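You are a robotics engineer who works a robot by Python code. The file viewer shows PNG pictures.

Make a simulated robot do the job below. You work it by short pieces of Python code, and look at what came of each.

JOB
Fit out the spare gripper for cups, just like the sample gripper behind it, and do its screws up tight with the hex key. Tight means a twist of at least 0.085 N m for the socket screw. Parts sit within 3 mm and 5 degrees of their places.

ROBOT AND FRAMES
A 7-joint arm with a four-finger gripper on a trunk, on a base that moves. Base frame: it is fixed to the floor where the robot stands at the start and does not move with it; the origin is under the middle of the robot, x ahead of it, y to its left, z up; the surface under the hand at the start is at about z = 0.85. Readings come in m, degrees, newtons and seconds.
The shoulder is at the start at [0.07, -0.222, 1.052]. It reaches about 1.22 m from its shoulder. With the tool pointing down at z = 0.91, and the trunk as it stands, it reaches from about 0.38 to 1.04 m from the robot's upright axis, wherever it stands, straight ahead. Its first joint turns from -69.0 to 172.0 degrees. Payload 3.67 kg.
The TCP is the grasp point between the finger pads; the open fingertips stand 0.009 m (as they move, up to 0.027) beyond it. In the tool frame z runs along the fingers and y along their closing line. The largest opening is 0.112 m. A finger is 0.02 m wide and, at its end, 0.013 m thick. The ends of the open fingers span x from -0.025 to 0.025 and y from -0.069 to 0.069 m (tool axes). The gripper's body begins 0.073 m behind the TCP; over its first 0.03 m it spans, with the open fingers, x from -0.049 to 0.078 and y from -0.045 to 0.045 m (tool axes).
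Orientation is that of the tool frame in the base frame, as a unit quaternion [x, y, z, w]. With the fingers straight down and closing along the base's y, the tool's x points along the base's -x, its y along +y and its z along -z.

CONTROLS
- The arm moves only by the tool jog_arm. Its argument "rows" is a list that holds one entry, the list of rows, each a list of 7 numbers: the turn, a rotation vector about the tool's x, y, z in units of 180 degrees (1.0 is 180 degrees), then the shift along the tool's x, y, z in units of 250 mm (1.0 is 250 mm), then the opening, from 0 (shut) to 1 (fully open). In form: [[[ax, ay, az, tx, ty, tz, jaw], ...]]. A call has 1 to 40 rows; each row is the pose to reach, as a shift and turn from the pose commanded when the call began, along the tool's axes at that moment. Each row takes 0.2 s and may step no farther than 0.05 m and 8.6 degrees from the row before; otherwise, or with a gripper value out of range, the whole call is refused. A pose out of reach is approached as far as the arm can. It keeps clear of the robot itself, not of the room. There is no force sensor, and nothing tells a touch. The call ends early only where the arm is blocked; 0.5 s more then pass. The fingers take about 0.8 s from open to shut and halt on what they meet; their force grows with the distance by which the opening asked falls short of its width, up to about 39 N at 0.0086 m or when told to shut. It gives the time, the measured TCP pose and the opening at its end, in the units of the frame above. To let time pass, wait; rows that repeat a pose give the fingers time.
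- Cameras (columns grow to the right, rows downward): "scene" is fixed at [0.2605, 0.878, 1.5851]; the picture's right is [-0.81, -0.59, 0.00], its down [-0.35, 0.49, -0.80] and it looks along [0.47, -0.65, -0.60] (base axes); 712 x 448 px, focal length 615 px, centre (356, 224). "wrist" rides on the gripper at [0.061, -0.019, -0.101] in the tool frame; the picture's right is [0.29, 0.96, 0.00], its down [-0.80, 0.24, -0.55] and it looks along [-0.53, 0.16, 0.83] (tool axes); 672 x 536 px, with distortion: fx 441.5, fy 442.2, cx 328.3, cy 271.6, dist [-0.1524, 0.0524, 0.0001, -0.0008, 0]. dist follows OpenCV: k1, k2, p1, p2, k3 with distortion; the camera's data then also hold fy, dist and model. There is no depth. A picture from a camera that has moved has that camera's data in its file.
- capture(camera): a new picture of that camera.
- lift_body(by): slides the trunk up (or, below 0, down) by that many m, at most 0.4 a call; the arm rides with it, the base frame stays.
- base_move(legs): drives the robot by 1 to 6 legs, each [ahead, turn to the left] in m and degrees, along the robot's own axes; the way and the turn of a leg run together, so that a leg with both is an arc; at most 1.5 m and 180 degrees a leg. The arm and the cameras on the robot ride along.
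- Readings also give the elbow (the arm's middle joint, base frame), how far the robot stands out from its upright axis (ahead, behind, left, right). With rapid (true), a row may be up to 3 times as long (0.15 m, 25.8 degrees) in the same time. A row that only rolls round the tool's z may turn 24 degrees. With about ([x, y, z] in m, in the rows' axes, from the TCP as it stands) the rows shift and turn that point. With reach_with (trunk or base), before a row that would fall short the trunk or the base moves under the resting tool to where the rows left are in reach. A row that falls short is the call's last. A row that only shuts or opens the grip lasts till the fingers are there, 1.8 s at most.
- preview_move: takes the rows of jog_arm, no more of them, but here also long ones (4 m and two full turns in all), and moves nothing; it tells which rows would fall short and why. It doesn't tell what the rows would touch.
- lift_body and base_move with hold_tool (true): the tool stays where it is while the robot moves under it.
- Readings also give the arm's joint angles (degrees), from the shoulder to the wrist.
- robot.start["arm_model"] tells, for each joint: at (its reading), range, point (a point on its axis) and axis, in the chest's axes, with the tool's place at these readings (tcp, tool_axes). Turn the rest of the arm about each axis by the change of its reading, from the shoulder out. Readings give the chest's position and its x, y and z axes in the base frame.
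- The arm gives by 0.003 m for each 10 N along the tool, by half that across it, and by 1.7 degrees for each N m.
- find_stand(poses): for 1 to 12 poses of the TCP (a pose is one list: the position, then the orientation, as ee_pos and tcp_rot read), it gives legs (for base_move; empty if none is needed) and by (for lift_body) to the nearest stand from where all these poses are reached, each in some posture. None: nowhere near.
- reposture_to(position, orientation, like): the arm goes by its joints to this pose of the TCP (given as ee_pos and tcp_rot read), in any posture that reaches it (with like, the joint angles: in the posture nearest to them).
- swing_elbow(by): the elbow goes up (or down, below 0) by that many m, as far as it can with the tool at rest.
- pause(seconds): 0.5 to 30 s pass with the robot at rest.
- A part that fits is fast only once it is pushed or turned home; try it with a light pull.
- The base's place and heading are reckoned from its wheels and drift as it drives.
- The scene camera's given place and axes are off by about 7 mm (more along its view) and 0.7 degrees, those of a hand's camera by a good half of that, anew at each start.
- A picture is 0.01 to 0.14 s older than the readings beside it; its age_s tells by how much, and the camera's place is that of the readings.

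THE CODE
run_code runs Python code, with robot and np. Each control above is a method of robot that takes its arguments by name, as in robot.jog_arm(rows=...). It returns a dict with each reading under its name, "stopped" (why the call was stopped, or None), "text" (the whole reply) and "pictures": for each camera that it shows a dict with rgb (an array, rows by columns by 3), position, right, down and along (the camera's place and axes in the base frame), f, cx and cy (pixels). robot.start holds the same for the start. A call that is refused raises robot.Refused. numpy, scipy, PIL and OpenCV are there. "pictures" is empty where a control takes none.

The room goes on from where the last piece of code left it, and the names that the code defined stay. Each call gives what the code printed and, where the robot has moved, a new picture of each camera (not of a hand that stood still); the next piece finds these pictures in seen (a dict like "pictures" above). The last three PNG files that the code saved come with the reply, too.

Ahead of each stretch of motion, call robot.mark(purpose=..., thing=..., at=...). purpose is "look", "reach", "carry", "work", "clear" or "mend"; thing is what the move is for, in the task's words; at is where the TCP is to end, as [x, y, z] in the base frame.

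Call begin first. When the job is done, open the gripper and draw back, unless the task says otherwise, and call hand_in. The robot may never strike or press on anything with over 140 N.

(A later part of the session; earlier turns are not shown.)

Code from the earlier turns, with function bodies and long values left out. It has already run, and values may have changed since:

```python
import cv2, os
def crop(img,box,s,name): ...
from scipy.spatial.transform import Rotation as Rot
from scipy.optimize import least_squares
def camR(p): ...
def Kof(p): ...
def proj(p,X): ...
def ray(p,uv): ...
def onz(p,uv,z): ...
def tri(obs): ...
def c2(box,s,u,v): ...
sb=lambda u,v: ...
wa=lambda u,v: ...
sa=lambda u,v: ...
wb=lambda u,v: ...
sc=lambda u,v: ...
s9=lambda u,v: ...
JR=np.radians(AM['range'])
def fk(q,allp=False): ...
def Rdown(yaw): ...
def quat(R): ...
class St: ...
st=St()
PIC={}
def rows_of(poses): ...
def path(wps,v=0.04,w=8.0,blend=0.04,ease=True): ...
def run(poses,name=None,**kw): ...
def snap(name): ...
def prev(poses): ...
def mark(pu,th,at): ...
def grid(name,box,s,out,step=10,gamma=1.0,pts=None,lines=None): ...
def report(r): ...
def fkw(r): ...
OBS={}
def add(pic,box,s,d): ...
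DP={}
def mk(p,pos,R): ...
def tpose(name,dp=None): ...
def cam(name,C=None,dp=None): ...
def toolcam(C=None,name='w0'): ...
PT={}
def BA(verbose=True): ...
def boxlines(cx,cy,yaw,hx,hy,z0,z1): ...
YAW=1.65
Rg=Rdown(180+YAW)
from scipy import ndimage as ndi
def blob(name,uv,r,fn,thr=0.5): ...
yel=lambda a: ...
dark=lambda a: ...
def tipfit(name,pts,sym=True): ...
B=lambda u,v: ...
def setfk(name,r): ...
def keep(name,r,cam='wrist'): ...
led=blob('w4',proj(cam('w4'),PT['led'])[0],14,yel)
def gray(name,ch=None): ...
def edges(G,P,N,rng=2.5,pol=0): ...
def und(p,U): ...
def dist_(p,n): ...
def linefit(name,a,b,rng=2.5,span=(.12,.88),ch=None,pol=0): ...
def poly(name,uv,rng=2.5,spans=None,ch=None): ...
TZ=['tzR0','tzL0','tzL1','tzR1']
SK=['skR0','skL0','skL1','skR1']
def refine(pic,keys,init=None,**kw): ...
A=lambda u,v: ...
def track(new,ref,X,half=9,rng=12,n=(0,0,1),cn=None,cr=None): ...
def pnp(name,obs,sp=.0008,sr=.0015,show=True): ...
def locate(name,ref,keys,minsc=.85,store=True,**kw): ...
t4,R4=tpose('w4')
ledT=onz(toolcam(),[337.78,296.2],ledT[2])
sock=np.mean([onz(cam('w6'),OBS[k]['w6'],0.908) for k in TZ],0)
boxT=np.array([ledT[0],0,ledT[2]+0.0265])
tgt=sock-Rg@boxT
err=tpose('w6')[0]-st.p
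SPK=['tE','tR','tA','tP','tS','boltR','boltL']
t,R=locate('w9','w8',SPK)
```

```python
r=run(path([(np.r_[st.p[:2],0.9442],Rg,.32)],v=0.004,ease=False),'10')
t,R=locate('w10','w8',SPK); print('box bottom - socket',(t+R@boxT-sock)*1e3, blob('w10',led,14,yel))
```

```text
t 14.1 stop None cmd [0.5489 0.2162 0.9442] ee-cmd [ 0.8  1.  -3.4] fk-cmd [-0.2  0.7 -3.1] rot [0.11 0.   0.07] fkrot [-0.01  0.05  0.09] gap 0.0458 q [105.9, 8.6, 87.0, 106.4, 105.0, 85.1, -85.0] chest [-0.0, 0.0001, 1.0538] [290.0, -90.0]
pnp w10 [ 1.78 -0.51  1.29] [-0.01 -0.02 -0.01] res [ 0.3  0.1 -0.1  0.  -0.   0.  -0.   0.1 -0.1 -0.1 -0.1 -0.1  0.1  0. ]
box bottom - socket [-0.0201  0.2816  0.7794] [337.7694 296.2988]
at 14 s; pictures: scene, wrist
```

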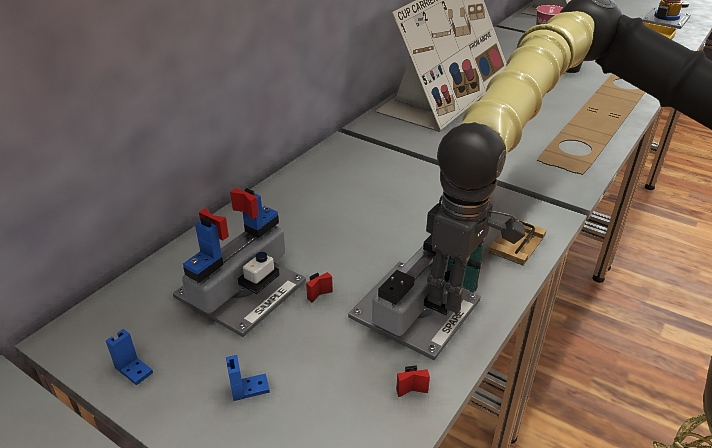

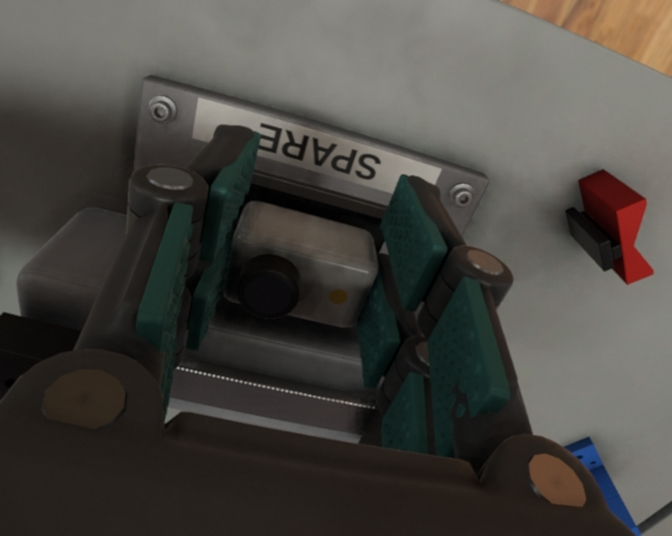

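```python
p=st.p.copy()
mark('clear','camera',(p[0],p[1],1.02))
def chain(*segs):
    sv=(st.p,st.R,st.j); out=[]
    for s_ in segs:
        ps=s_() if callable(s_) else s_
        out+=ps; st.p,st.R,st.j=np.array(ps[-1][0],float),ps[-1][1],ps[-1][2]
    st.p,st.R,st.j=sv; return out
r=run(chain([(p,Rg,0.55)],lambda:path([(p+[0,0,0.05],Rg,.55),((0.57,0.26,1.06),Rg,.6),((0.67,0.40,1.08),Rdown(178),.6)])),'11')
grid('s11',(395,255,485,345),10,'a.png',20,0.8)
grid('s11',(215,230,305,320),10,'b.png',20,0.8)
```

```text
t 16.8 stop None cmd [0.67 0.4  1.08] ee-cmd [0.8 0.4 0.4] fk-cmd [-0.2  1.3  0.3] rot [-0.11  0.12  0.17] fkrot [-0.11  0.02  0.15] gap 0.0677 q [111.9, -14.7, 90.8, 60.8, 110.9, 96.1, -101.4] chest [-0.0002, 0.0004, 1.054] [240.0, -70.0]
at 17 s; pictures: scene, wrist, a.png, b.png
```

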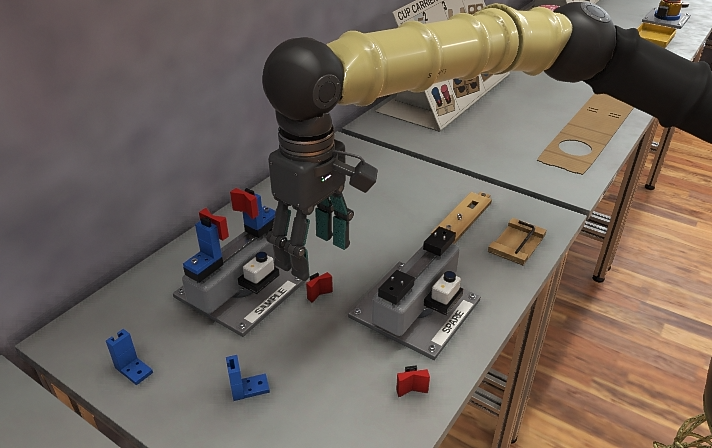

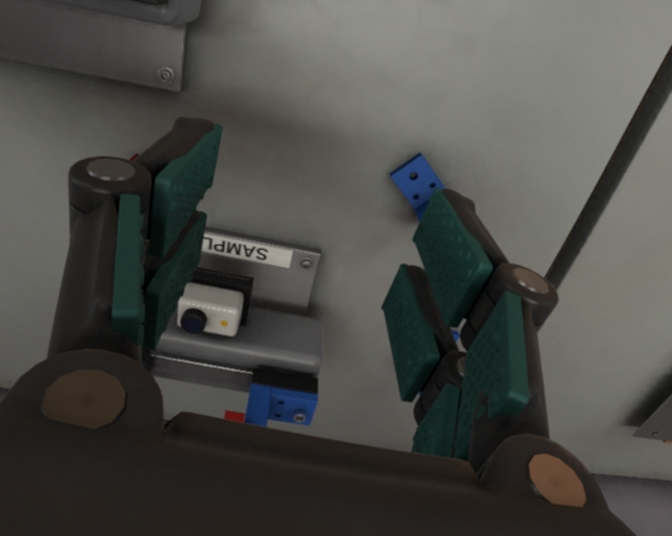

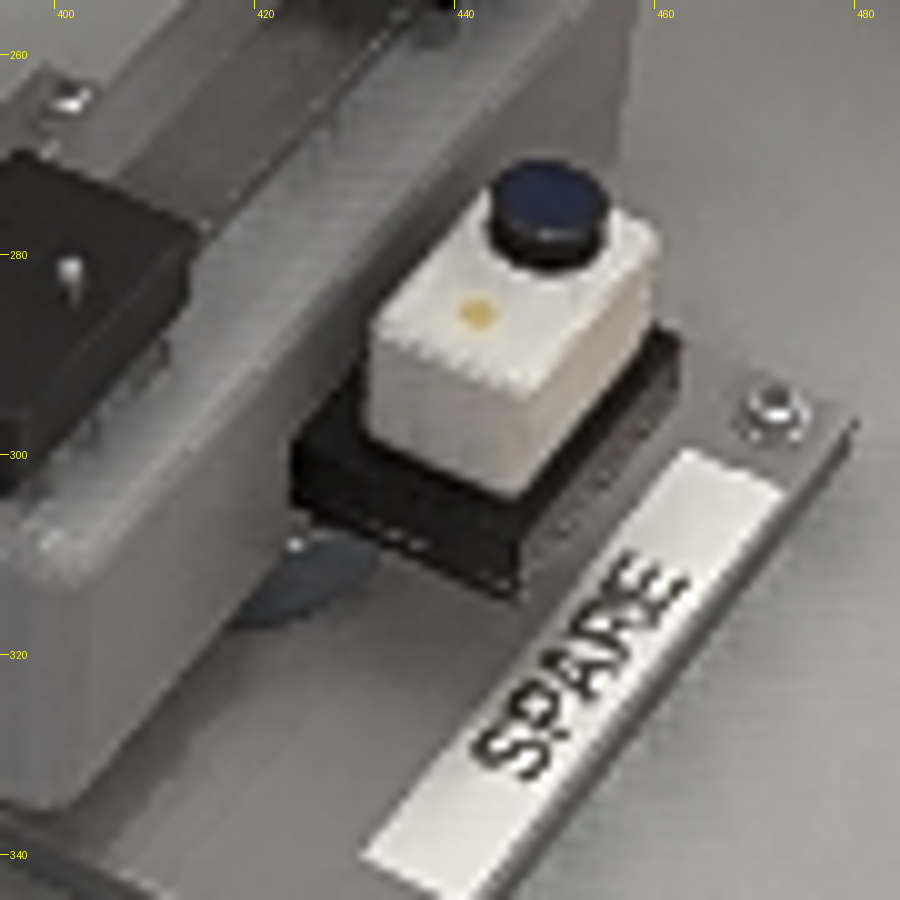

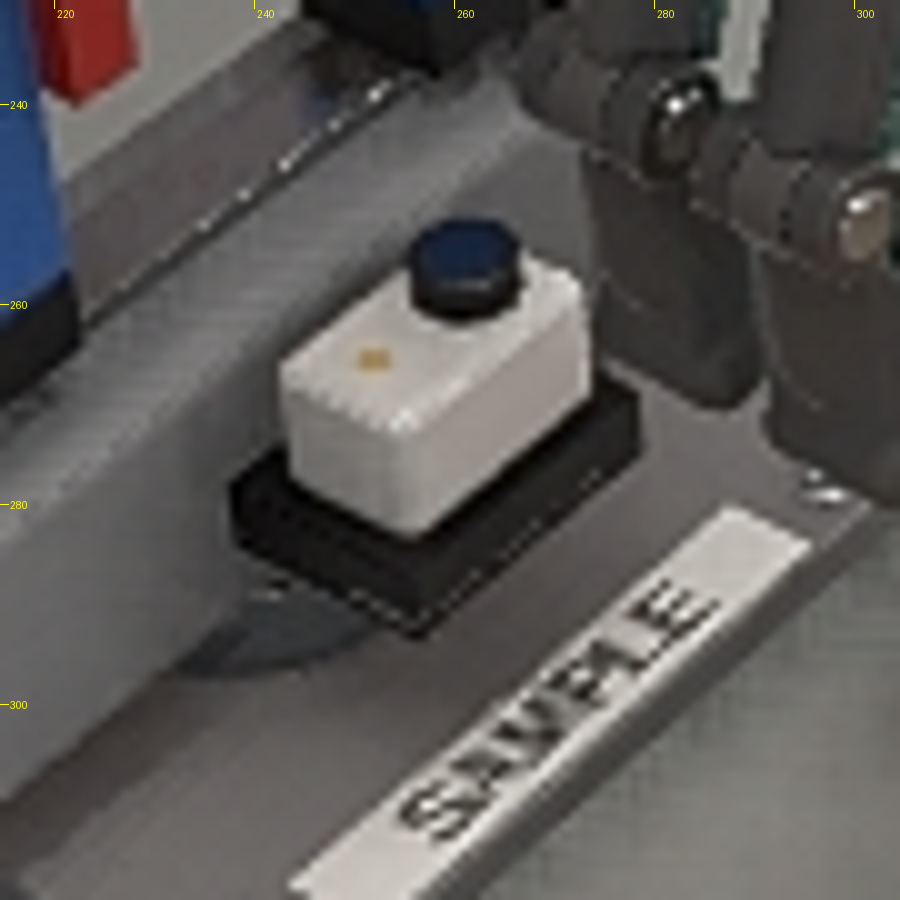

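```python
grid('w11',(165,220,335,435),5,'a.png',20,0.7)
grid('w11',(380,145,460,225),10,'b.png',20,0.7)
grid('s0',(175,180,285,285),10,'c.png',10,0.7)
def ik(p,R,base,q0,chz=1.054):
    C=Rot.from_euler('z',base[2],degrees=True).as_matrix(); o=np.array([base[0],base[1],chz]); pl=C.T@(np.array(p)-o); Rl=C.T@R
    def f(q):
        a,b=fk(q); return np.r_[(a-pl)*100,Rot.from_matrix(b@Rl.T).as_rotvec()*30,(q-q0)*.1]
    s=least_squares(f,np.clip(q0,JR[:,0]+.01,JR[:,1]-.01),bounds=(JR[:,0],JR[:,1])); pts=fk(s.x,True)[2]
    return s.x,np.linalg.norm(s.fun[:6])/100,C@pts[3]+o
q=np.radians(st.last['joint angles'])
for b in [(0,0,20),(0,0,50),(0,0,78),(0.03,0.16,78),(0.068,0.32,78),(0.068,0.32,40),(0.068,0.32,0)]:
    q,e,el=ik(st.p,st.R,b,q); print(b,np.degrees(q).round(0),round(e,4),el)
for nm,p,az in [('f2',(0.912,0.575,0.92),178),('L',(0.612,0.25,1.02),91),('f1',(0.74,0.52,0.92),233),('mid',(0.66,0.3,1.08),100),('mid',(0.62,0.2,1.08),0),('R',(0.614,0.185,1.02),-88)]:
    q,e,el=ik(p,Rdown(az),b,q); print(nm,np.degrees(q).round(0),round(e,4),el)
```

```text
(0, 0, 20) [112.  11.  87.  78. 111.  96. -91.] 0.0 [ 0.6148 -0.0746  1.2426]
(0, 0, 50) [116.  49.  83.  98. 108. 100. -79.] 0.0 [ 0.7119 -0.0706  1.2088]
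(0, 0, 78) [125.  86.  82. 111. 103. 115. -73.] 0.0 [ 0.7488 -0.0259  1.0912]
(0.03, 0.16, 78) [ 85. 105. 128. 125. 111. 115. -74.] 0.0 [ 0.7381 -0.0254  1.0865]
(0.068, 0.32, 78) [ 89. 127. 129. 135. 119. 115. -84.] 0.0 [ 0.6642 -0.0287  1.0824]
(0.068, 0.32, 40) [ 94.  68. 119. 126. 112. 115. -75.] 0.0 [ 0.7348 -0.0257  1.0862]
(0.068, 0.32, 0) [ 97.  20. 111. 106. 104. 110. -88.] 0.0 [ 0.6324 -0.0479  1.129 ]
f2 [  92.   -4.   97.   57.   88.   97. -116.] 0.0 [0.6529 0.1737 1.0807]
L [108.  42.  94. 124. 110.  95.  -7.] 0.0 [ 0.5292 -0.2206  1.1832]
f1 [  97.   10.   92.   93.   97.   92. -149.] 0.0 [0.6527 0.0471 1.1168]
mid [125.  33.  78. 113. 120.  87. -24.] 0.0 [ 0.5126 -0.1582  1.3097]
mid [145.  41.  57. 122. 128.  78.  65.] 0.0 [ 0.3924 -0.2164  1.3822]
R [160.  25.  30. 126. 141.  55. 137.] 0.0 [ 0.3273 -0.1086  1.4933]
at 17 s; pictures: a.png, b.png, c.png
```

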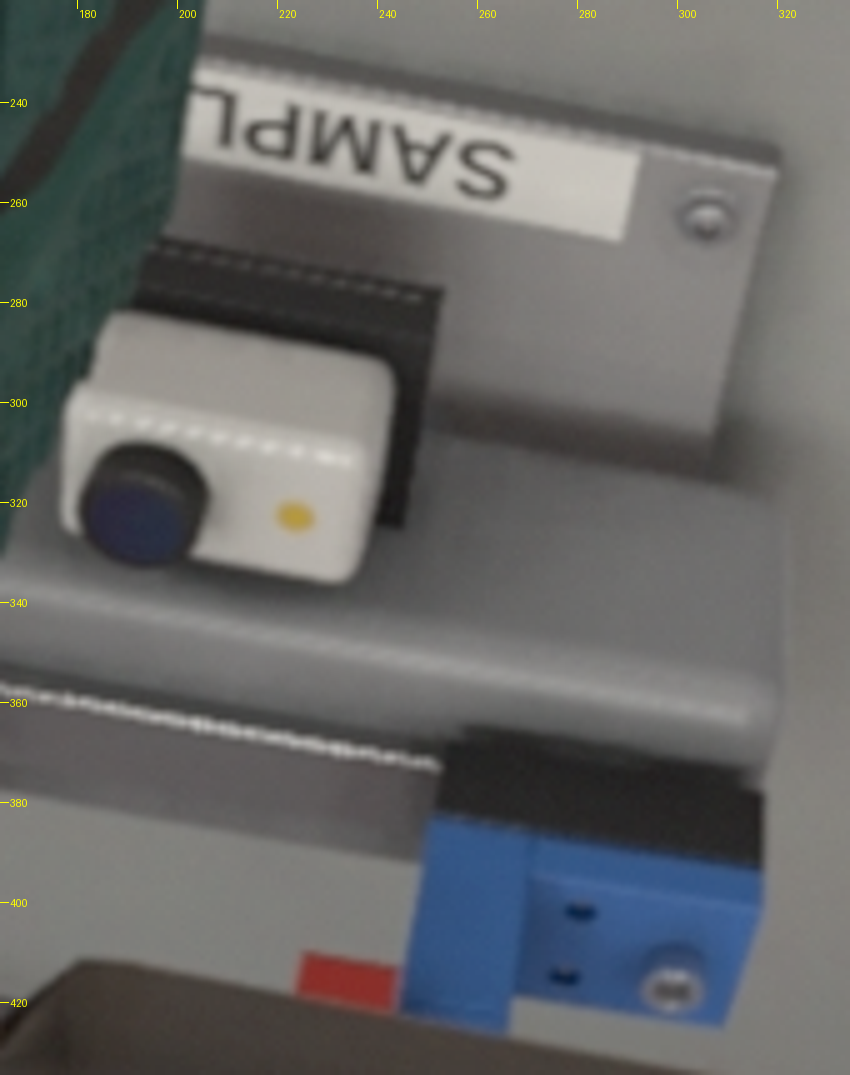

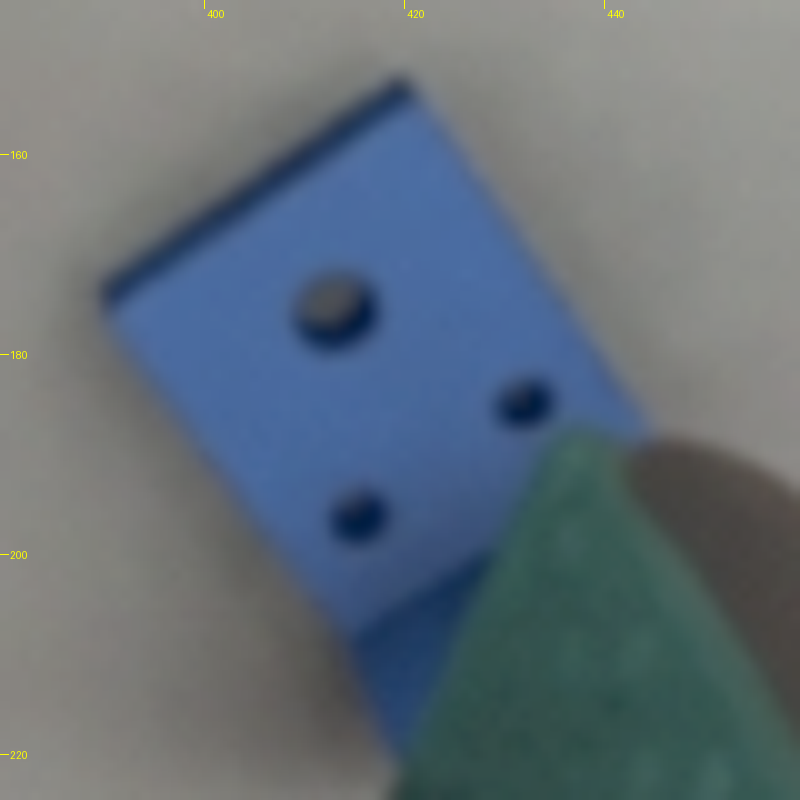

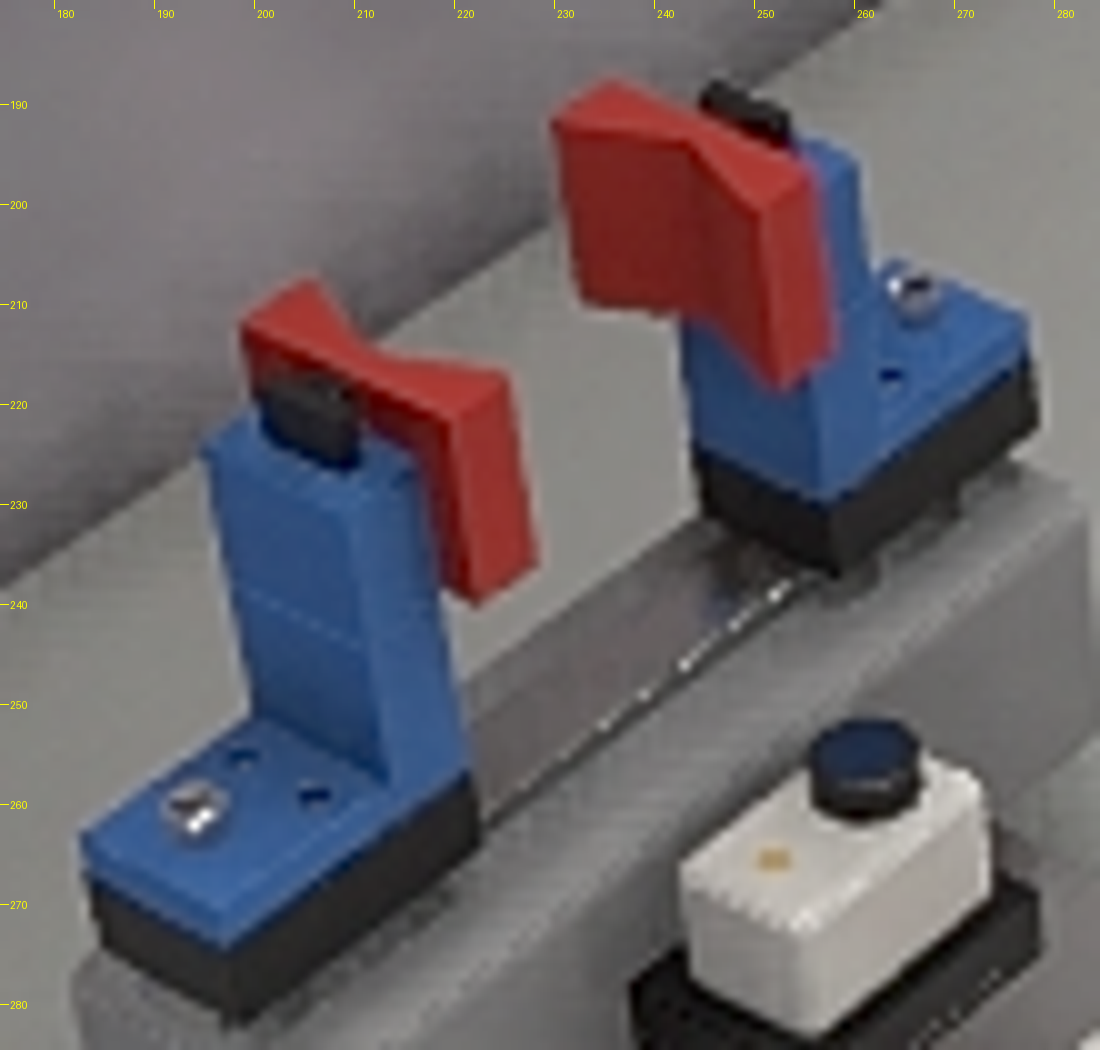

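```python
add('w11',(380,145),10,dict(f1h=(336,311),f1a=(359,516),f1b=(523,403)))
add('w11',(165,220),5,dict(SlabL0=(641,153),SlabL1=(623,242),SboltL=(707,219),Slens=(138,523),Sscr=(672,989),Sp0=(581,911),Sp1=(565,976)))
add('s0',(175,180),10,dict(Sscr=(192,803),Sp0=(314,797),Sp1=(243,756)))
OBS['Sled']['w11']=blob('w11',(223.5,323),7,yel)
BA(False)
for k in('Sled','SlabL1','Sscr','Sp0','Sp1','f1h','f1a','f1b','f2h','f2a','f2b','holeL','holeR'): print(k,PT[k])
mark('reach','blue finger',(0.915,0.575,0.92))
r=robot.lift_body(by=0.12,hold_tool=True); st.last=r; report(r); print(r['elbow'])
r=robot.base_move(legs=[[0,78],[0.33,0],[0,-78]],hold_tool=True); st.last=r; report(r); print(r['text'])
```

```text
mount [ 0.0657 -0.0135 -0.1054] [0.2463 0.3429 0.1588] scene [ 0.002  -0.0069 -0.0161] [-0.5716  0.0809  0.2501] g [-0.0001 -0.0002 -0.0001  0.    ] rms 0.5511063322579545 tool res [ 0.3 -0.5 -0.4 -0.4  0.6  0.2 -0.2 -0.8  0.1  0.2 -0.2  1.  -0.1  0.4 -0.2  0.1]
w0 [-0.09  0.22  0.3 ] [ 0.01 -0.06  0.11]
w1 [-0.16 -0.18 -0.17] [-0.05  0.07  0.08]
w10 [ 0.8  -0.38  0.53] [-0.03 -0.05  0.02]
w11 [ 0.37 -0.27 -0.05] [-0.01 -0.06 -0.1 ]
w2 [-0.29 -0.37 -0.12] [-0.01  0.    0.01]
w3 [-0.08  0.12 -0.14] [-0.04  0.08 -0.06]
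w4 [ 0.2   0.18 -0.06] [-0.01 -0.03 -0.01]
w6 [-1.08  0.37 -0.51] [0.   0.07 0.06]
w7 [-0.39  0.56 -0.11] [ 0.05  0.03 -0.02]
w8 [ 0.05 -0.22  0.68] [-0.01 -0.    0.  ]
w9 [ 0.55  0.04 -0.16] [-0.01 -0.04  0.02]
Sled [0.8281 0.3672 0.934 ]
SlabL1 [0.8167 0.4094 0.8585]
Sscr [0.8772 0.4376 0.9683]
Sp0 [0.8693 0.4214 0.9628]
Sp1 [0.8844 0.4218 0.9636]
f1h [0.7092 0.4861 0.8551]
f1a [0.7252 0.4939 0.8551]
f1b [0.7124 0.5035 0.8553]
f2h [0.8651 0.5765 0.8551]
f2a [0.8804 0.5681 0.8559]
f2b [0.881  0.5839 0.8555]
holeL [0.6104 0.3002 0.9558]
holeR [0.6149 0.136  0.956 ]
t 19.2 stop None cmd [0.67 0.4  1.08] ee-cmd [ 1.   1.9 -1. ] fk-cmd [ 1.4  1.  -0.8] rot [-0.   -0.11  0.05] fkrot [-0.01 -0.09  0.04] gap 0.0675 q [104.7, -13.3, 86.4, 67.1, 105.8, 89.2, -98.2] chest [-0.0001, 0.0009, 1.1732] None
[0.5503, -0.0679, 1.2984]
t 48.2 stop None cmd [0.67 0.4  1.08] ee-cmd [6.7 6.  1.4] fk-cmd [5.9 6.2 0.4] rot [-0.   -0.11  0.4 ] fkrot [-0.05 -0.09  0.45] gap 0.0676 q [100.4, 22.3, 93.3, 111.0, 101.5, 93.3, -89.3] chest [0.0774, 0.3146, 1.1759] None
t: 48.2
ee_pos: [0.6767, 0.406, 1.0814]
tcp_rot: [0.014, 1.0, 0.0, 0.001]
finger_gap: 0.0676
joint angles: [100.4, 22.3, 93.3, 111.0, 101.5, 93.3, -89.3]
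elbow: [0.6299, -0.0684, 1.2668]
trunk travel left (down, up): [-0.624, 0.216]
robot x, y, heading: [0.08, 0.3139, -0.1]
stands out: [0.662, 0.28, 0.3, 0.457]
chest position: [0.0774, 0.3146, 1.1759]
chest axes: [[1.0, -0.0027, -0.0003], [0.0027, 1.0, 0.0001], [0.0003, -0.0001, 1.0]]
at 48 s; pictures: scene, wrist
```

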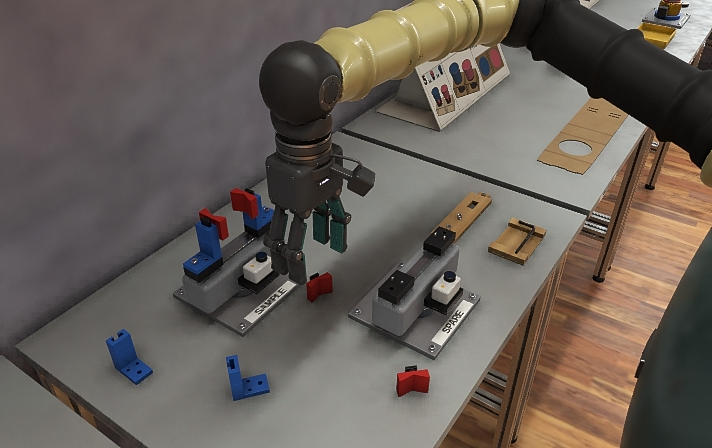

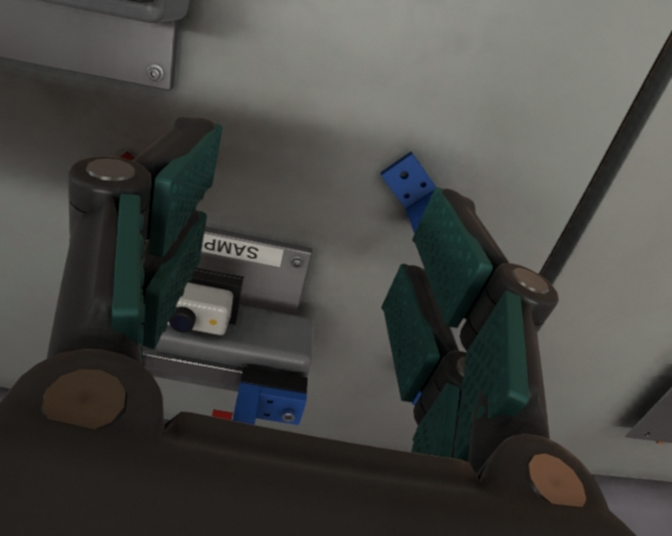

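```python
snap('12')
OBS['boltL2']={'w11':np.array([166.,74.])}; PT['boltL2']=onz(cam('w11'),(166,74),0.862)
OBS['plate2']={'w11':np.array([181.,91.])}; PT['plate2']=onz(cam('w11'),(181,91),0.858)
t,R=locate('w12','w11',['f1h','f1a','SlabL1','SboltL','Sled','Sscr','Sp0','boltL2','plate2'],half=7,rng=14,store=False)
obs=[(PT[k],track('w12','w11',PT[k],half=7,rng=6)[0]) for k in['f1h','f1a','SlabL1','SboltL','Sled','Sscr','Sp0','boltL2','plate2']]
# observations of w11 carry the same residual: take it out
obs=[(X,u) for X,u in obs]
t,R=pnp('w12',obs,sp=.02,sr=.01); print(t,np.degrees(Rot.from_matrix(R@Rdown(178).T).as_rotvec()))
```

```text
pnp w12 [-6.26  1.85 -0.91] [ 0.05  0.04 -0.07] res [-0.1  0.  -0.1 -0.  -0.1  0.1 -0.2  0.  -0.1 -0.   0.2  0.1  0.  -0.1  0.1 -0.4  0.3  0.1]
pnp w12 [-6.96  2.31 -1.25] [-0.05 -0.15 -0.13] res [ 0.   0.   0.  -0.  -0.   0.  -0.1 -0.  -0.1  0.   0.1  0.1 -0.1 -0.1 -0.1 -0.2  0.1  0.2]
[0.6689 0.4085 1.0791] [-0.1031 -0.2355  0.3203]
at 48 s; pictures: none, as the robot has not moved
```

```python
PIV=np.array([0.65,0.25,1.0]); SES=dict(T=np.array([-0.0069,0.002,-0.001,0,0,np.radians(-0.1)]))
def apT(p,R,T):
    Q=Rot.from_rotvec(T[3:]).as_matrix(); return Q@(p-PIV)+PIV+T[:3],Q@R
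_fkw=fkw
def fkw(r): return apT(*_fkw(r),SES['T'])
def setfk(name,r):
    PIC[name]['cmdp']=st.p.copy(); PIC[name]['raw']=_fkw(r); PIC[name]['cp'],PIC[name]['cR']=fkw(r)
setfk('w12',st.last); DP.pop('w12')
for k,(X,u) in zip(['f1h','f1a','SlabL1','SboltL','Sled','Sscr','Sp0','boltL2','plate2'],obs):
    if k not in('boltL2','plate2'): OBS[k]['w12']=u
st.p,st.R=fkw(st.last); print(st.p,np.degrees(Rot.from_matrix(st.R@Rdown(178).T).as_rotvec()))
def report(r):
    pe,Re=apT(np.array(r['ee_pos']),Rot.from_quat(r['tcp_rot']).as_matrix(),SES['T']); pf,Rf=fkw(r)
    print('t',r['t'],'stop',r['stopped'],'cmd',st.p,'ee-cmd',((pe-st.p)*1e3).round(1),'fk-cmd',((pf-st.p)*1e3).round(1),'rot',np.degrees(Rot.from_matrix(Re@st.R.T).as_rotvec()).round(2),'fkrot',np.degrees(Rot.from_matrix(Rf@st.R.T).as_rotvec()).round(2),'gap',r['finger_gap'],'\n   q',r['joint angles'],'chest',r['chest position'],'elbow',r['elbow'],r.get("joints allow a turn about the tool's z of"))
R2=Rdown(178)
ps=path([((0.87,0.56,1.04),R2,.5),((0.914,0.5745,0.96),R2,.48)])
prev([ps[-1],((0.914,0.5745,0.905),R2,.48)])
r=run(ps,'13')
```

```text
[0.6692 0.4081 1.0794] [-0.0508 -0.0872  0.3482]
every row is in reach
t 50.8 stop None cmd [0.914  0.5745 0.96  ] ee-cmd [ 0.8 -2.   0. ] fk-cmd [ 0.9 -2.4 -1.5] rot [ 0.23  0.11 -0.28] fkrot [ 0.07  0.09 -0.22] gap 0.0544 
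   q [92.8, -4.0, 86.0, 58.1, 94.7, 87.9, -116.1] chest [0.0774, 0.3148, 1.1727] elbow [0.6639, 0.1676, 1.1965] [290.0, -50.0]
at 51 s; pictures: scene, wrist
```

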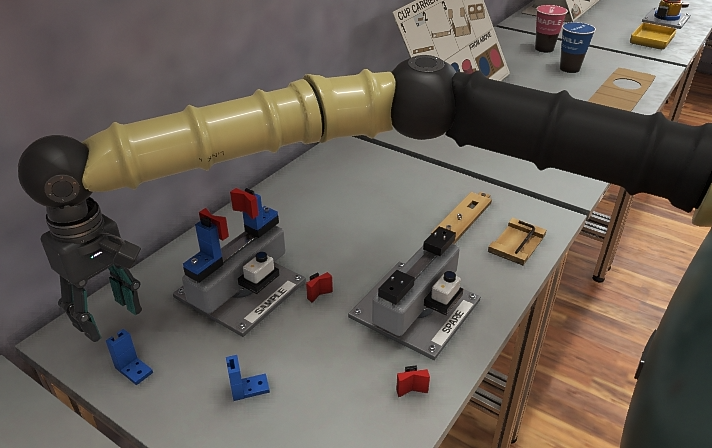

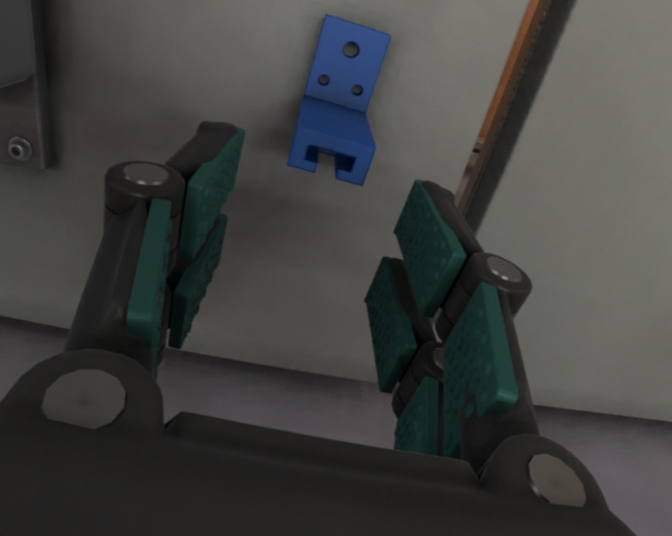

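```python
grid('w13',(275,5,405,195),6,'a.png',10,0.6)
grid('s13',(95,320,165,392),12,'b.png',10,0.7)
```

```text
at 51 s; pictures: a.png, b.png
```

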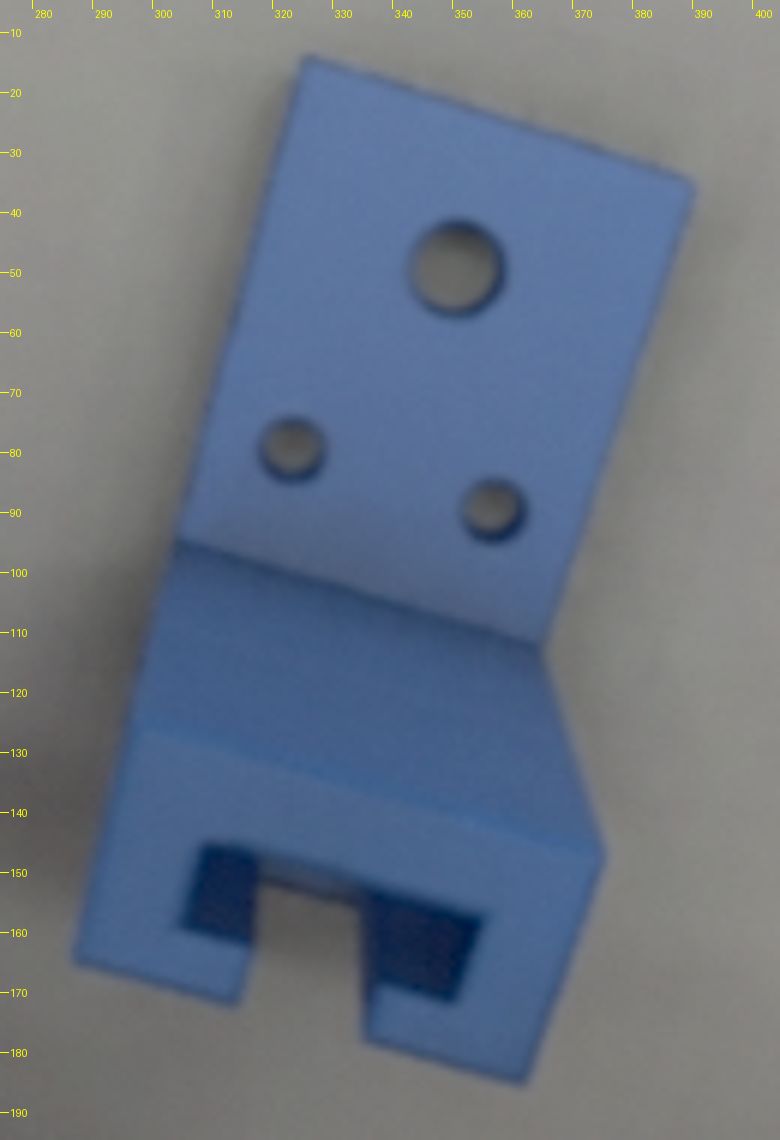

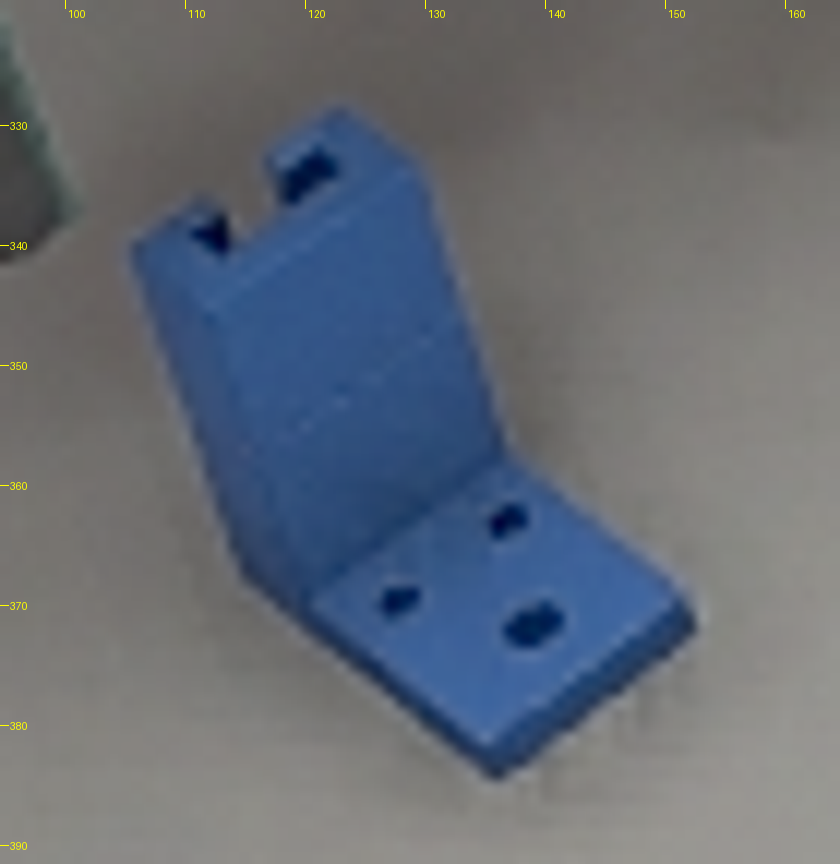

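```python
def Rz(a): return Rot.from_euler('z',a,degrees=True).as_matrix()
FD=dict(W=.015,uE=.010,uB=-.025,uF=-.041,hF=.006,H=.06,sw=.009,s0=-.031,s1=-.037,nw=.0045,pu=-.016,pv=.008)
def fpts(d):
    P=dict(h=(0,0,d['hF']))
    for s,n in((1,'+'),(-1,'-')):
        P.update({'p'+n:(d['pu'],s*d['pv'],d['hF']),'E'+n:(d['uE'],s*d['W'],d['hF']),'Eb'+n:(d['uE'],s*d['W'],0),'B'+n:(d['uB'],s*d['W'],d['hF']),'TB'+n:(d['uB'],s*d['W'],d['H']),'TF'+n:(d['uF'],s*d['W'],d['H']),'Fb'+n:(d['uF'],s*d['W'],0),
        'S0'+n:(d['s0'],s*d['sw'],d['H']),'S1'+n:(d['s1'],s*d['sw'],d['H']),'N1'+n:(d['s1'],s*d['nw'],d['H']),'NF'+n:(d['uF'],s*d['nw'],d['H'])})
    return {k:np.array(v) for k,v in P.items()}
# v+ is left of u; u points to -x, so v+ is -y (picture left)
ow={k:c2((275,5),6,*v) for k,v in {'h':(457,269),'p+':(293,450),'p-':(494,511),'E+':(305,55),'E-':(698,182),'B+':(174,537),'B-':(542,650),'TB+':(132,717),'TB-':(607,852),'TF+':(72,964),'TF-':(526,1087),'S0+':(203,842),'S0-':(488,916),'S1+':(179,929),'S1-':(455,1003),'N1+':(254,948),'N1-':(378,983),'NF+':(236,1007),'NF-':(363,1042)}.items()}
os_={k:c2((95,320),12,*v) for k,v in {'h':(534,624),'p+':(507,521),'p-':(399,601),'E+':(683,592),'E-':(487,747),'Eb+':(698,626),'Eb-':(496,782),'TF-':(129,247),'TF+':(340,102),'TB+':(420,158),'TB-':(205,313),'B+':(504,453),'B-':(305,603)}.items()}
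ks=list(FD)
def f(x):
    d=dict(zip(ks,x[4:])); P=fpts(d); T=lambda p:x[:3]+Rz(x[3])@p
    return np.r_[np.concatenate([(proj(cam('w13'),T(P[k]))[0]-u)/.3 for k,u in ow.items()]),np.concatenate([(proj(cam('s13'),T(P[k])+x[-3:])[0]-u)/.4 for k,u in os_.items()]),x[-3:]/.003,(x[2]-.849)/.0007]
s=least_squares(f,np.r_[.865,.576,.849,178,list(FD.values()),0,0,0],x_scale=1e-3); print(s.x[:4],s.x[-3:],{k:round(v*1e3,2) for k,v in zip(ks,s.x[4:])},np.sqrt(np.mean(s.fun**2)))
FD=dict(zip(ks,s.x[4:])); F2=s.x[:4].copy()
```

```text
[  0.8662   0.5759   0.8489 178.1841] [-0.0009  0.0006 -0.0005] {'W': np.float64(14.73), 'uE': np.float64(10.83), 'uB': np.float64(-24.74), 'uF': np.float64(-40.55), 'hF': np.float64(6.39), 'H': np.float64(58.93), 'sw': np.float64(8.86), 's0': np.float64(-30.79), 's1': np.float64(-36.57), 'nw': np.float64(4.03), 'pu': np.float64(-15.84), 'pv': np.float64(7.92)} 0.6758375183152101
at 51 s; pictures: none, as the robot has not moved
```

```python
for k,kk in(('h','f2h'),('p+','f2a'),('p-','f2b')): OBS[kk]['w13']=np.array(ow[k])
R2=Rdown(178.3)
r=run(path([((0.9133,0.5757,0.907),R2,.38)],v=0.02),'14')
def flines(d=None):
    d=d or FD; P=fpts(d); L=[]
    for a,b in[('E+','E-'),('E+','B+'),('E-','B-'),('B+','B-'),('B+','TB+'),('B-','TB-'),('TB+','TB-'),('TB+','TF+'),('TB-','TF-'),('TF+','NF+'),('TF-','NF-'),('S0+','S0-'),('S0+','S1+'),('S0-','S1-'),('S1+','N1+'),('S1-','N1-')]: L.append(np.linspace(P[a],P[b],8))
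    an=np.linspace(0,2*np.pi,25); C=np.c_[np.cos(an),np.sin(an),0*an]
    return L+[P['h']+C*.0035,P['p+']+C*.0024,P['p-']+C*.0024]
grid('w14',(230,20,450,270),4.5,'a.png',20,0.6,lines=[proj(cam('w14'),F2[:3]+l@Rz(F2[3]).T) for l in flines()])
```

```text
t 52.3 stop None cmd [0.9133 0.5757 0.907 ] ee-cmd [-0.1  0.1 -0.5] fk-cmd [ 0.1 -0.2 -1.5] rot [0.   0.11 0.11] fkrot [-0.15  0.1   0.03] gap 0.0424 
   q [89.1, -4.5, 85.2, 57.5, 91.8, 85.7, -116.6] chest [0.077, 0.3156, 1.1755] elbow [0.6627, 0.1699, 1.1629] [290.0, -50.0]
at 52 s; pictures: scene, wrist, a.png
```

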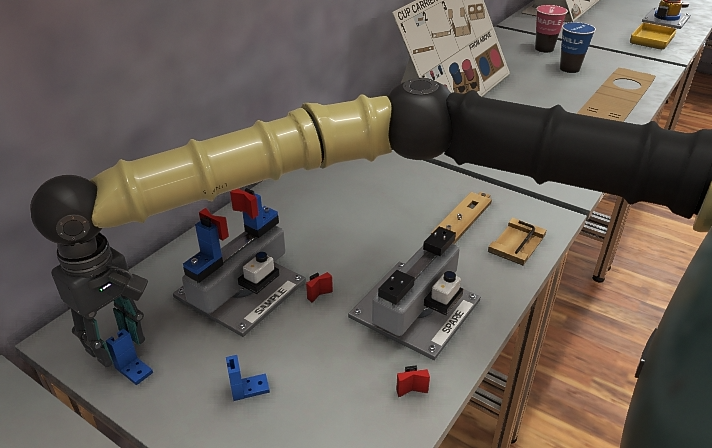

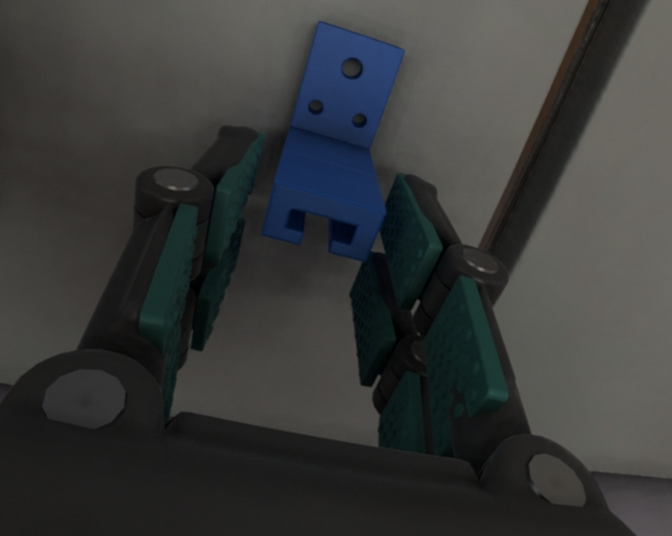

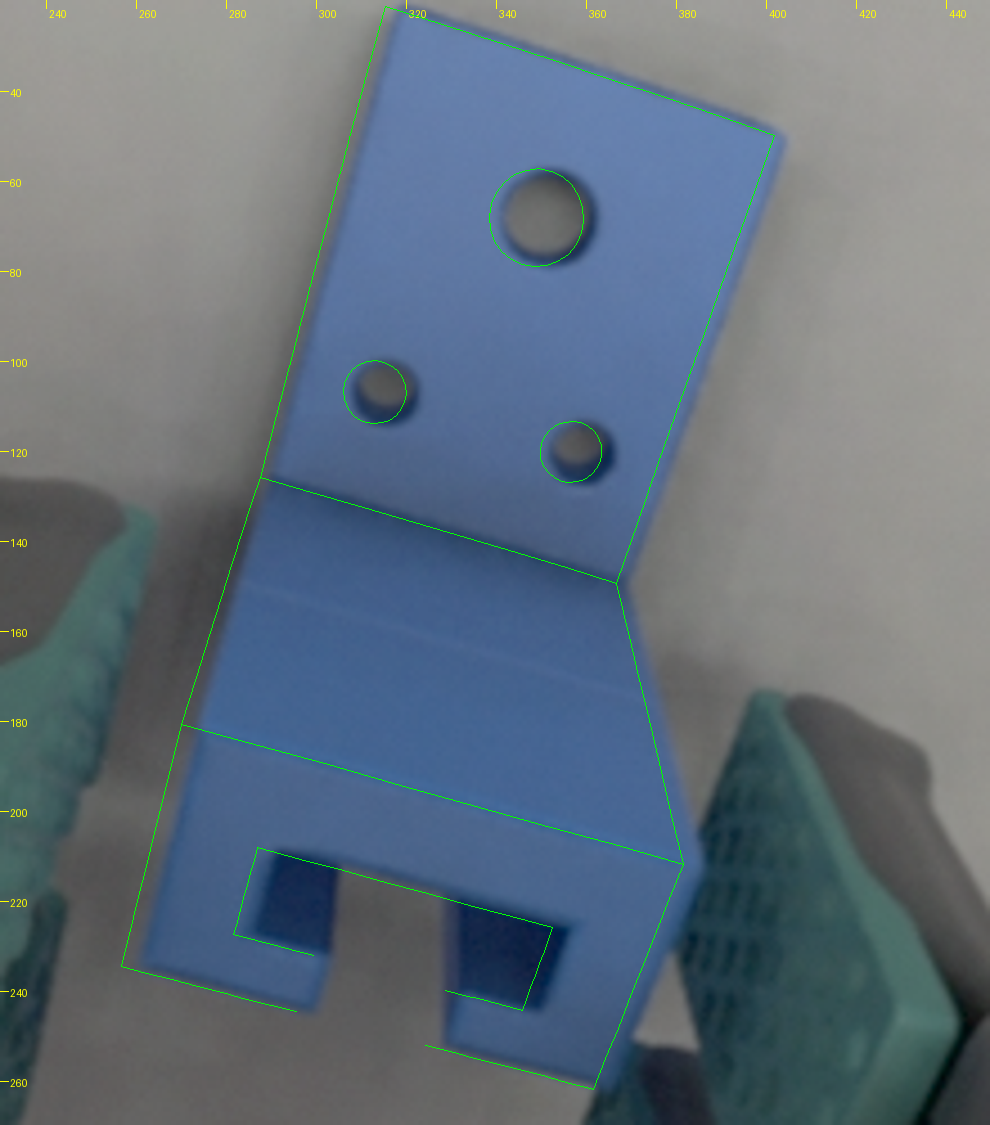

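```python
r=run([(st.p,st.R,0.17)],'15')
def efit(views,model,x0,prior=None,rngs=(6,3,2,1.5),ch=None,sig=.3,xs=None):
    """views: list of (camera-or-function(x), pic name); model(x,i)-> list of polylines (n x 3)"""
    x=np.array(x0,float); Gs=[gray(n,ch) for _,n in views]
    def allp(x,i):
        c=views[i][0]; c=c(x) if callable(c) else c
        Ls=model(x,i); U=proj(c,np.concatenate(Ls)); return U,np.cumsum([0]+[len(l) for l in Ls])
    for rg in rngs:
        D=[]
        for i in range(len(views)):
            U,ix=allp(x,i); T=np.concatenate([np.gradient(U[a:b],axis=0) for a,b in zip(ix,ix[1:])]); T/=np.linalg.norm(T,axis=1)[:,None]+1e-12; N=np.c_[-T[:,1],T[:,0]]
            E,w=edges(Gs[i],U,N,rg); H,W=Gs[i].shape; w=w*((U[:,0]>3)&(U[:,0]<W-4)&(U[:,1]>3)&(U[:,1]<H-4)); D.append((E,N,np.clip(w/np.percentile(w,50),0,1)))
        def f(x):
            o=[((allp(x,i)[0]-E)*N).sum(1)*w/sig for i,(E,N,w) in enumerate(D)]
            return np.concatenate(o+([prior(x)] if prior else []))
        s=least_squares(f,x,loss='cauchy' if rg<2.5 else 'soft_l1',f_scale=1.5,x_scale=xs if xs is not None else 'jac'); x=s.x
    return x,float(np.median(np.abs(s.fun))*sig)
def seg(a,b,n=10,m=.1): return np.array(a)+np.linspace(m,1-m,n)[:,None]*(np.array(b)-np.array(a))
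def circ(c,r,n=20,a0=0,a1=360): an=np.radians(np.linspace(a0,a1,n)); return np.array(c)+r*np.c_[np.cos(an),np.sin(an),0*an]
FD.update(rh=.0035,rp=.0024)
def fedges(d):
    P=fpts(d); L=[seg(P[a],P[b],n) for a,b,n in[('E+','E-',14),('E+','B+',14),('E-','B-',14),('B+','TB+',10),('B-','TB-',10),('TB+','TF+',8),('TB-','TF-',8),('TF+','NF+',6),('TF-','NF-',6),('S0+','S0-',10),('S0+','S1+',4),('S0-','S1-',4),('S1+','N1+',4),('S1-','N1-',4),('N1+','NF+',3),('N1-','NF-',3)]]
    return L+[circ(P['h'],d['rh']),circ(P['p+'],d['rp'],14),circ(P['p-'],d['rp'],14)]
def pose6(x,R0): return Rot.from_rotvec(x[3:6]).as_matrix()@R0
blue=lambda im:im[...,0]*1.0+0.25*im[...,2]
# joint fit of shape over w13, w14 (on the table), free hand-pose corrections
ks=list(FD)
def model(x,i): return [x[:3]+l@Rz(x[3]).T for l in fedges(dict(zip(ks,x[16:])))]
x0=np.r_[F2,np.zeros(6),[0,-.001,0,0,0,0],list(FD.values())]
pr=lambda x:np.r_[x[4:7]/.0007,x[7:10]/.002,x[10:13]/.0007,x[13:16]/.002,(x[16+ks.index('hF')]-.0064)/.0005,(x[16+ks.index('uB')]+.0249)/.0005,(x[16+ks.index('H')]-.0595)/.001]
x,e=efit([(lambda x:cam('w13',None,x[4:10]),'w13'),(lambda x:cam('w14',None,x[10:16]),'w14')],model,x0,pr,rngs=(3,2,1.5),ch=blue)
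print(x[:4],x[4:16]*1e3,{k:round(float(v*1e3),2) for k,v in zip(ks,x[16:])},e)
FD=dict(zip(ks,x[16:]))
RT0=np.diag([1.,-1,-1])
def fit_finger_tool(name,x0=(0.0476,0,0.058,0,0,0),rngs=(6,3,2,1.5)):
    L0=fedges(FD); m=lambda x,i:[x[:3]+l@pose6(x,RT0).T for l in L0]
    x,e=efit([(toolcam(),name)],m,x0,lambda x:x[3:6]/.05,rngs=rngs,ch=blue)
    print('finger in tool',(x[:3]*1e3).round(2),np.degrees(x[3:]).round(2),'err',round(e,2))
    grid(name,(230,10,450,280),4,'a.png',20,0.6,lines=[proj(toolcam(),l) for l in m(x,0)]); return x
xf=fit_finger_tool('w15')
```

```text
t 52.9 stop None cmd [0.9133 0.5757 0.907 ] ee-cmd [-0.8 -2.3  0.1] fk-cmd [-0.9 -0.7 -0.8] rot [0.   0.11 0.11] fkrot [-0.01  0.22  0.02] gap 0.0302 
   q [89.1, -4.3, 85.3, 57.8, 91.9, 85.7, -116.5] chest [0.0769, 0.3157, 1.1755] elbow [0.6614, 0.1696, 1.1665] [290.0, -50.0]
[  0.8662   0.5767   0.8488 178.0477] [-0.075   0.4313  0.1316  3.5094 -0.0912 -0.4056  0.075  -0.4313 -0.1316  8.1118 -4.2478  0.407 ] {'W': 15.0, 'uE': 11.17, 'uB': -25.2, 'uF': -41.04, 'hF': 6.6, 'H': 57.93, 'sw': 9.0, 's0': -30.92, 's1': -37.01, 'nw': 3.96, 'pu': -15.81, 'pv': 7.93, 'rh': 3.61, 'rp': 2.6} 0.09431537298958408
finger in tool [47.17 -0.08 56.43] [0.23 0.06 0.26] err 0.13
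at 53 s; pictures: scene, wrist, a.png
```

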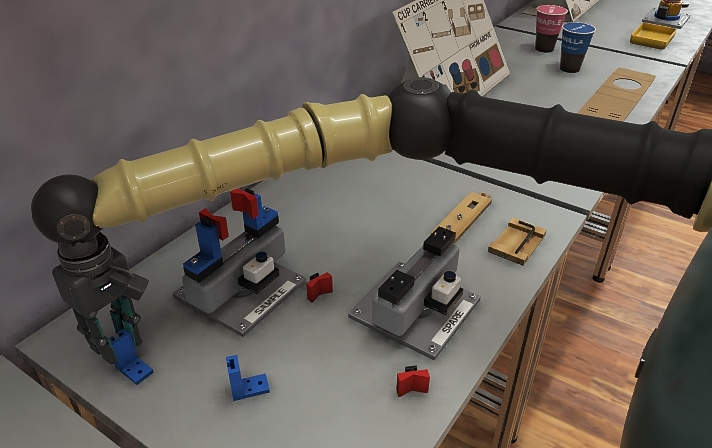

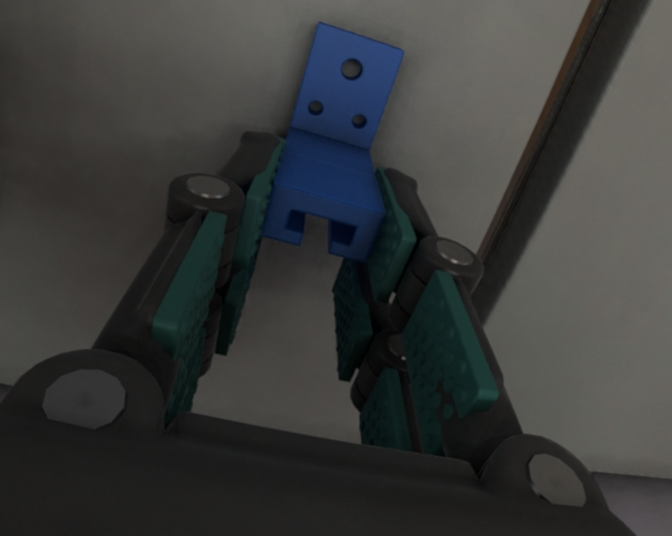

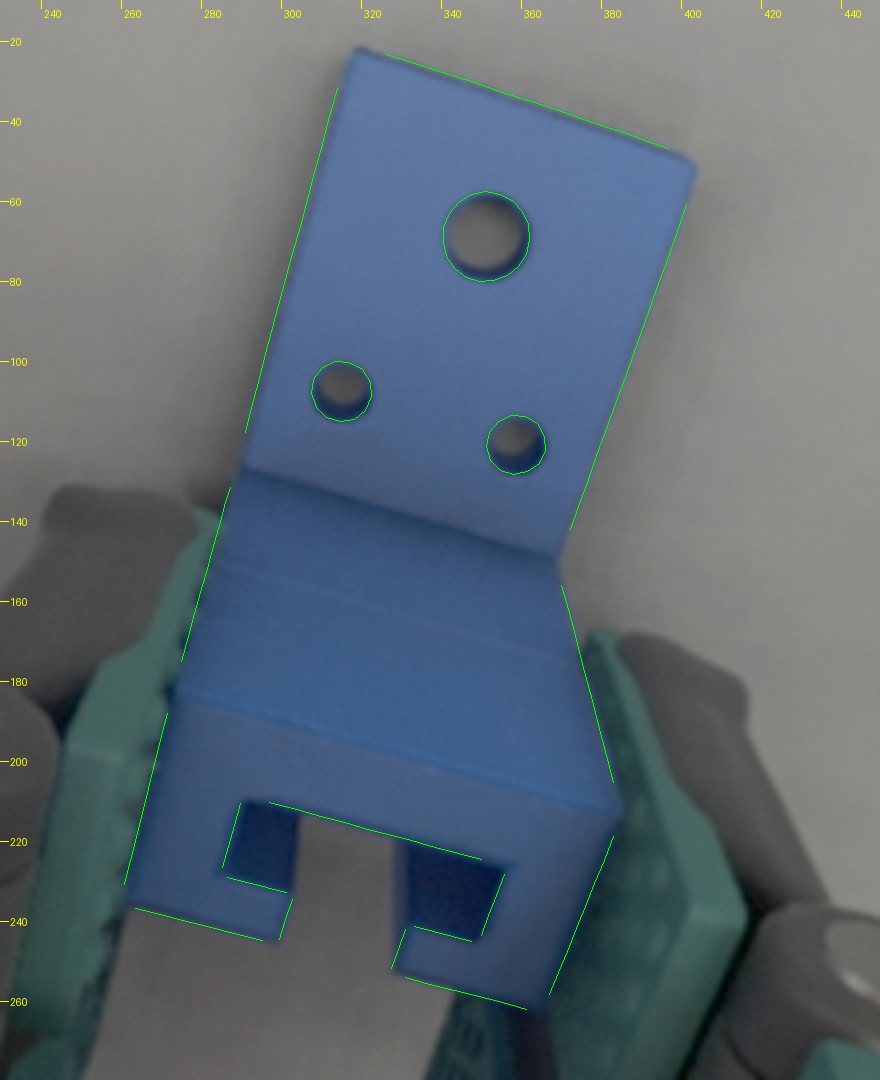

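```python
RL=Rdown(90+YAW); J=.17
mark('carry','blue finger',(0.612,0.253,1.012))
p=st.p.copy()
ps=path([(p+[0,0,0.07],st.R,J),((0.80,0.48,1.06),Rdown(150),J),((0.68,0.30,1.065),Rdown(100),J),((0.648,0.263,1.045),RL,J)])
prev(ps)
r=run(ps,'16')
xf=fit_finger_tool('w16',xf,rngs=(3,2,1.5))
grid('w16',(130,0,330,220),5,'b.png',20,0.55,pts=[proj(cam('w16'),PT[k])[0] for k in('holeL','pinL0','pinL1','boltL','tS','tP','tA','labL1')])
```

```text
every row is in reach
t 56.5 stop None cmd [0.648 0.263 1.045] ee-cmd [-0.3 -0.8  1. ] fk-cmd [-0.9 -0.2 -0.4] rot [-0.16 -0.   -0.29] fkrot [-0.09  0.   -0.1 ] gap 0.0302 
   q [103.2, 39.6, 86.7, 123.0, 101.3, 88.9, -8.8] chest [0.0769, 0.3153, 1.1753] elbow [0.5573, -0.2071, 1.271] [180.0, -160.0]
finger in tool [47.02 -0.01 57.44] [0.25 0.54 0.28] err 0.19
at 57 s; pictures: scene, wrist, a.png, b.png
```

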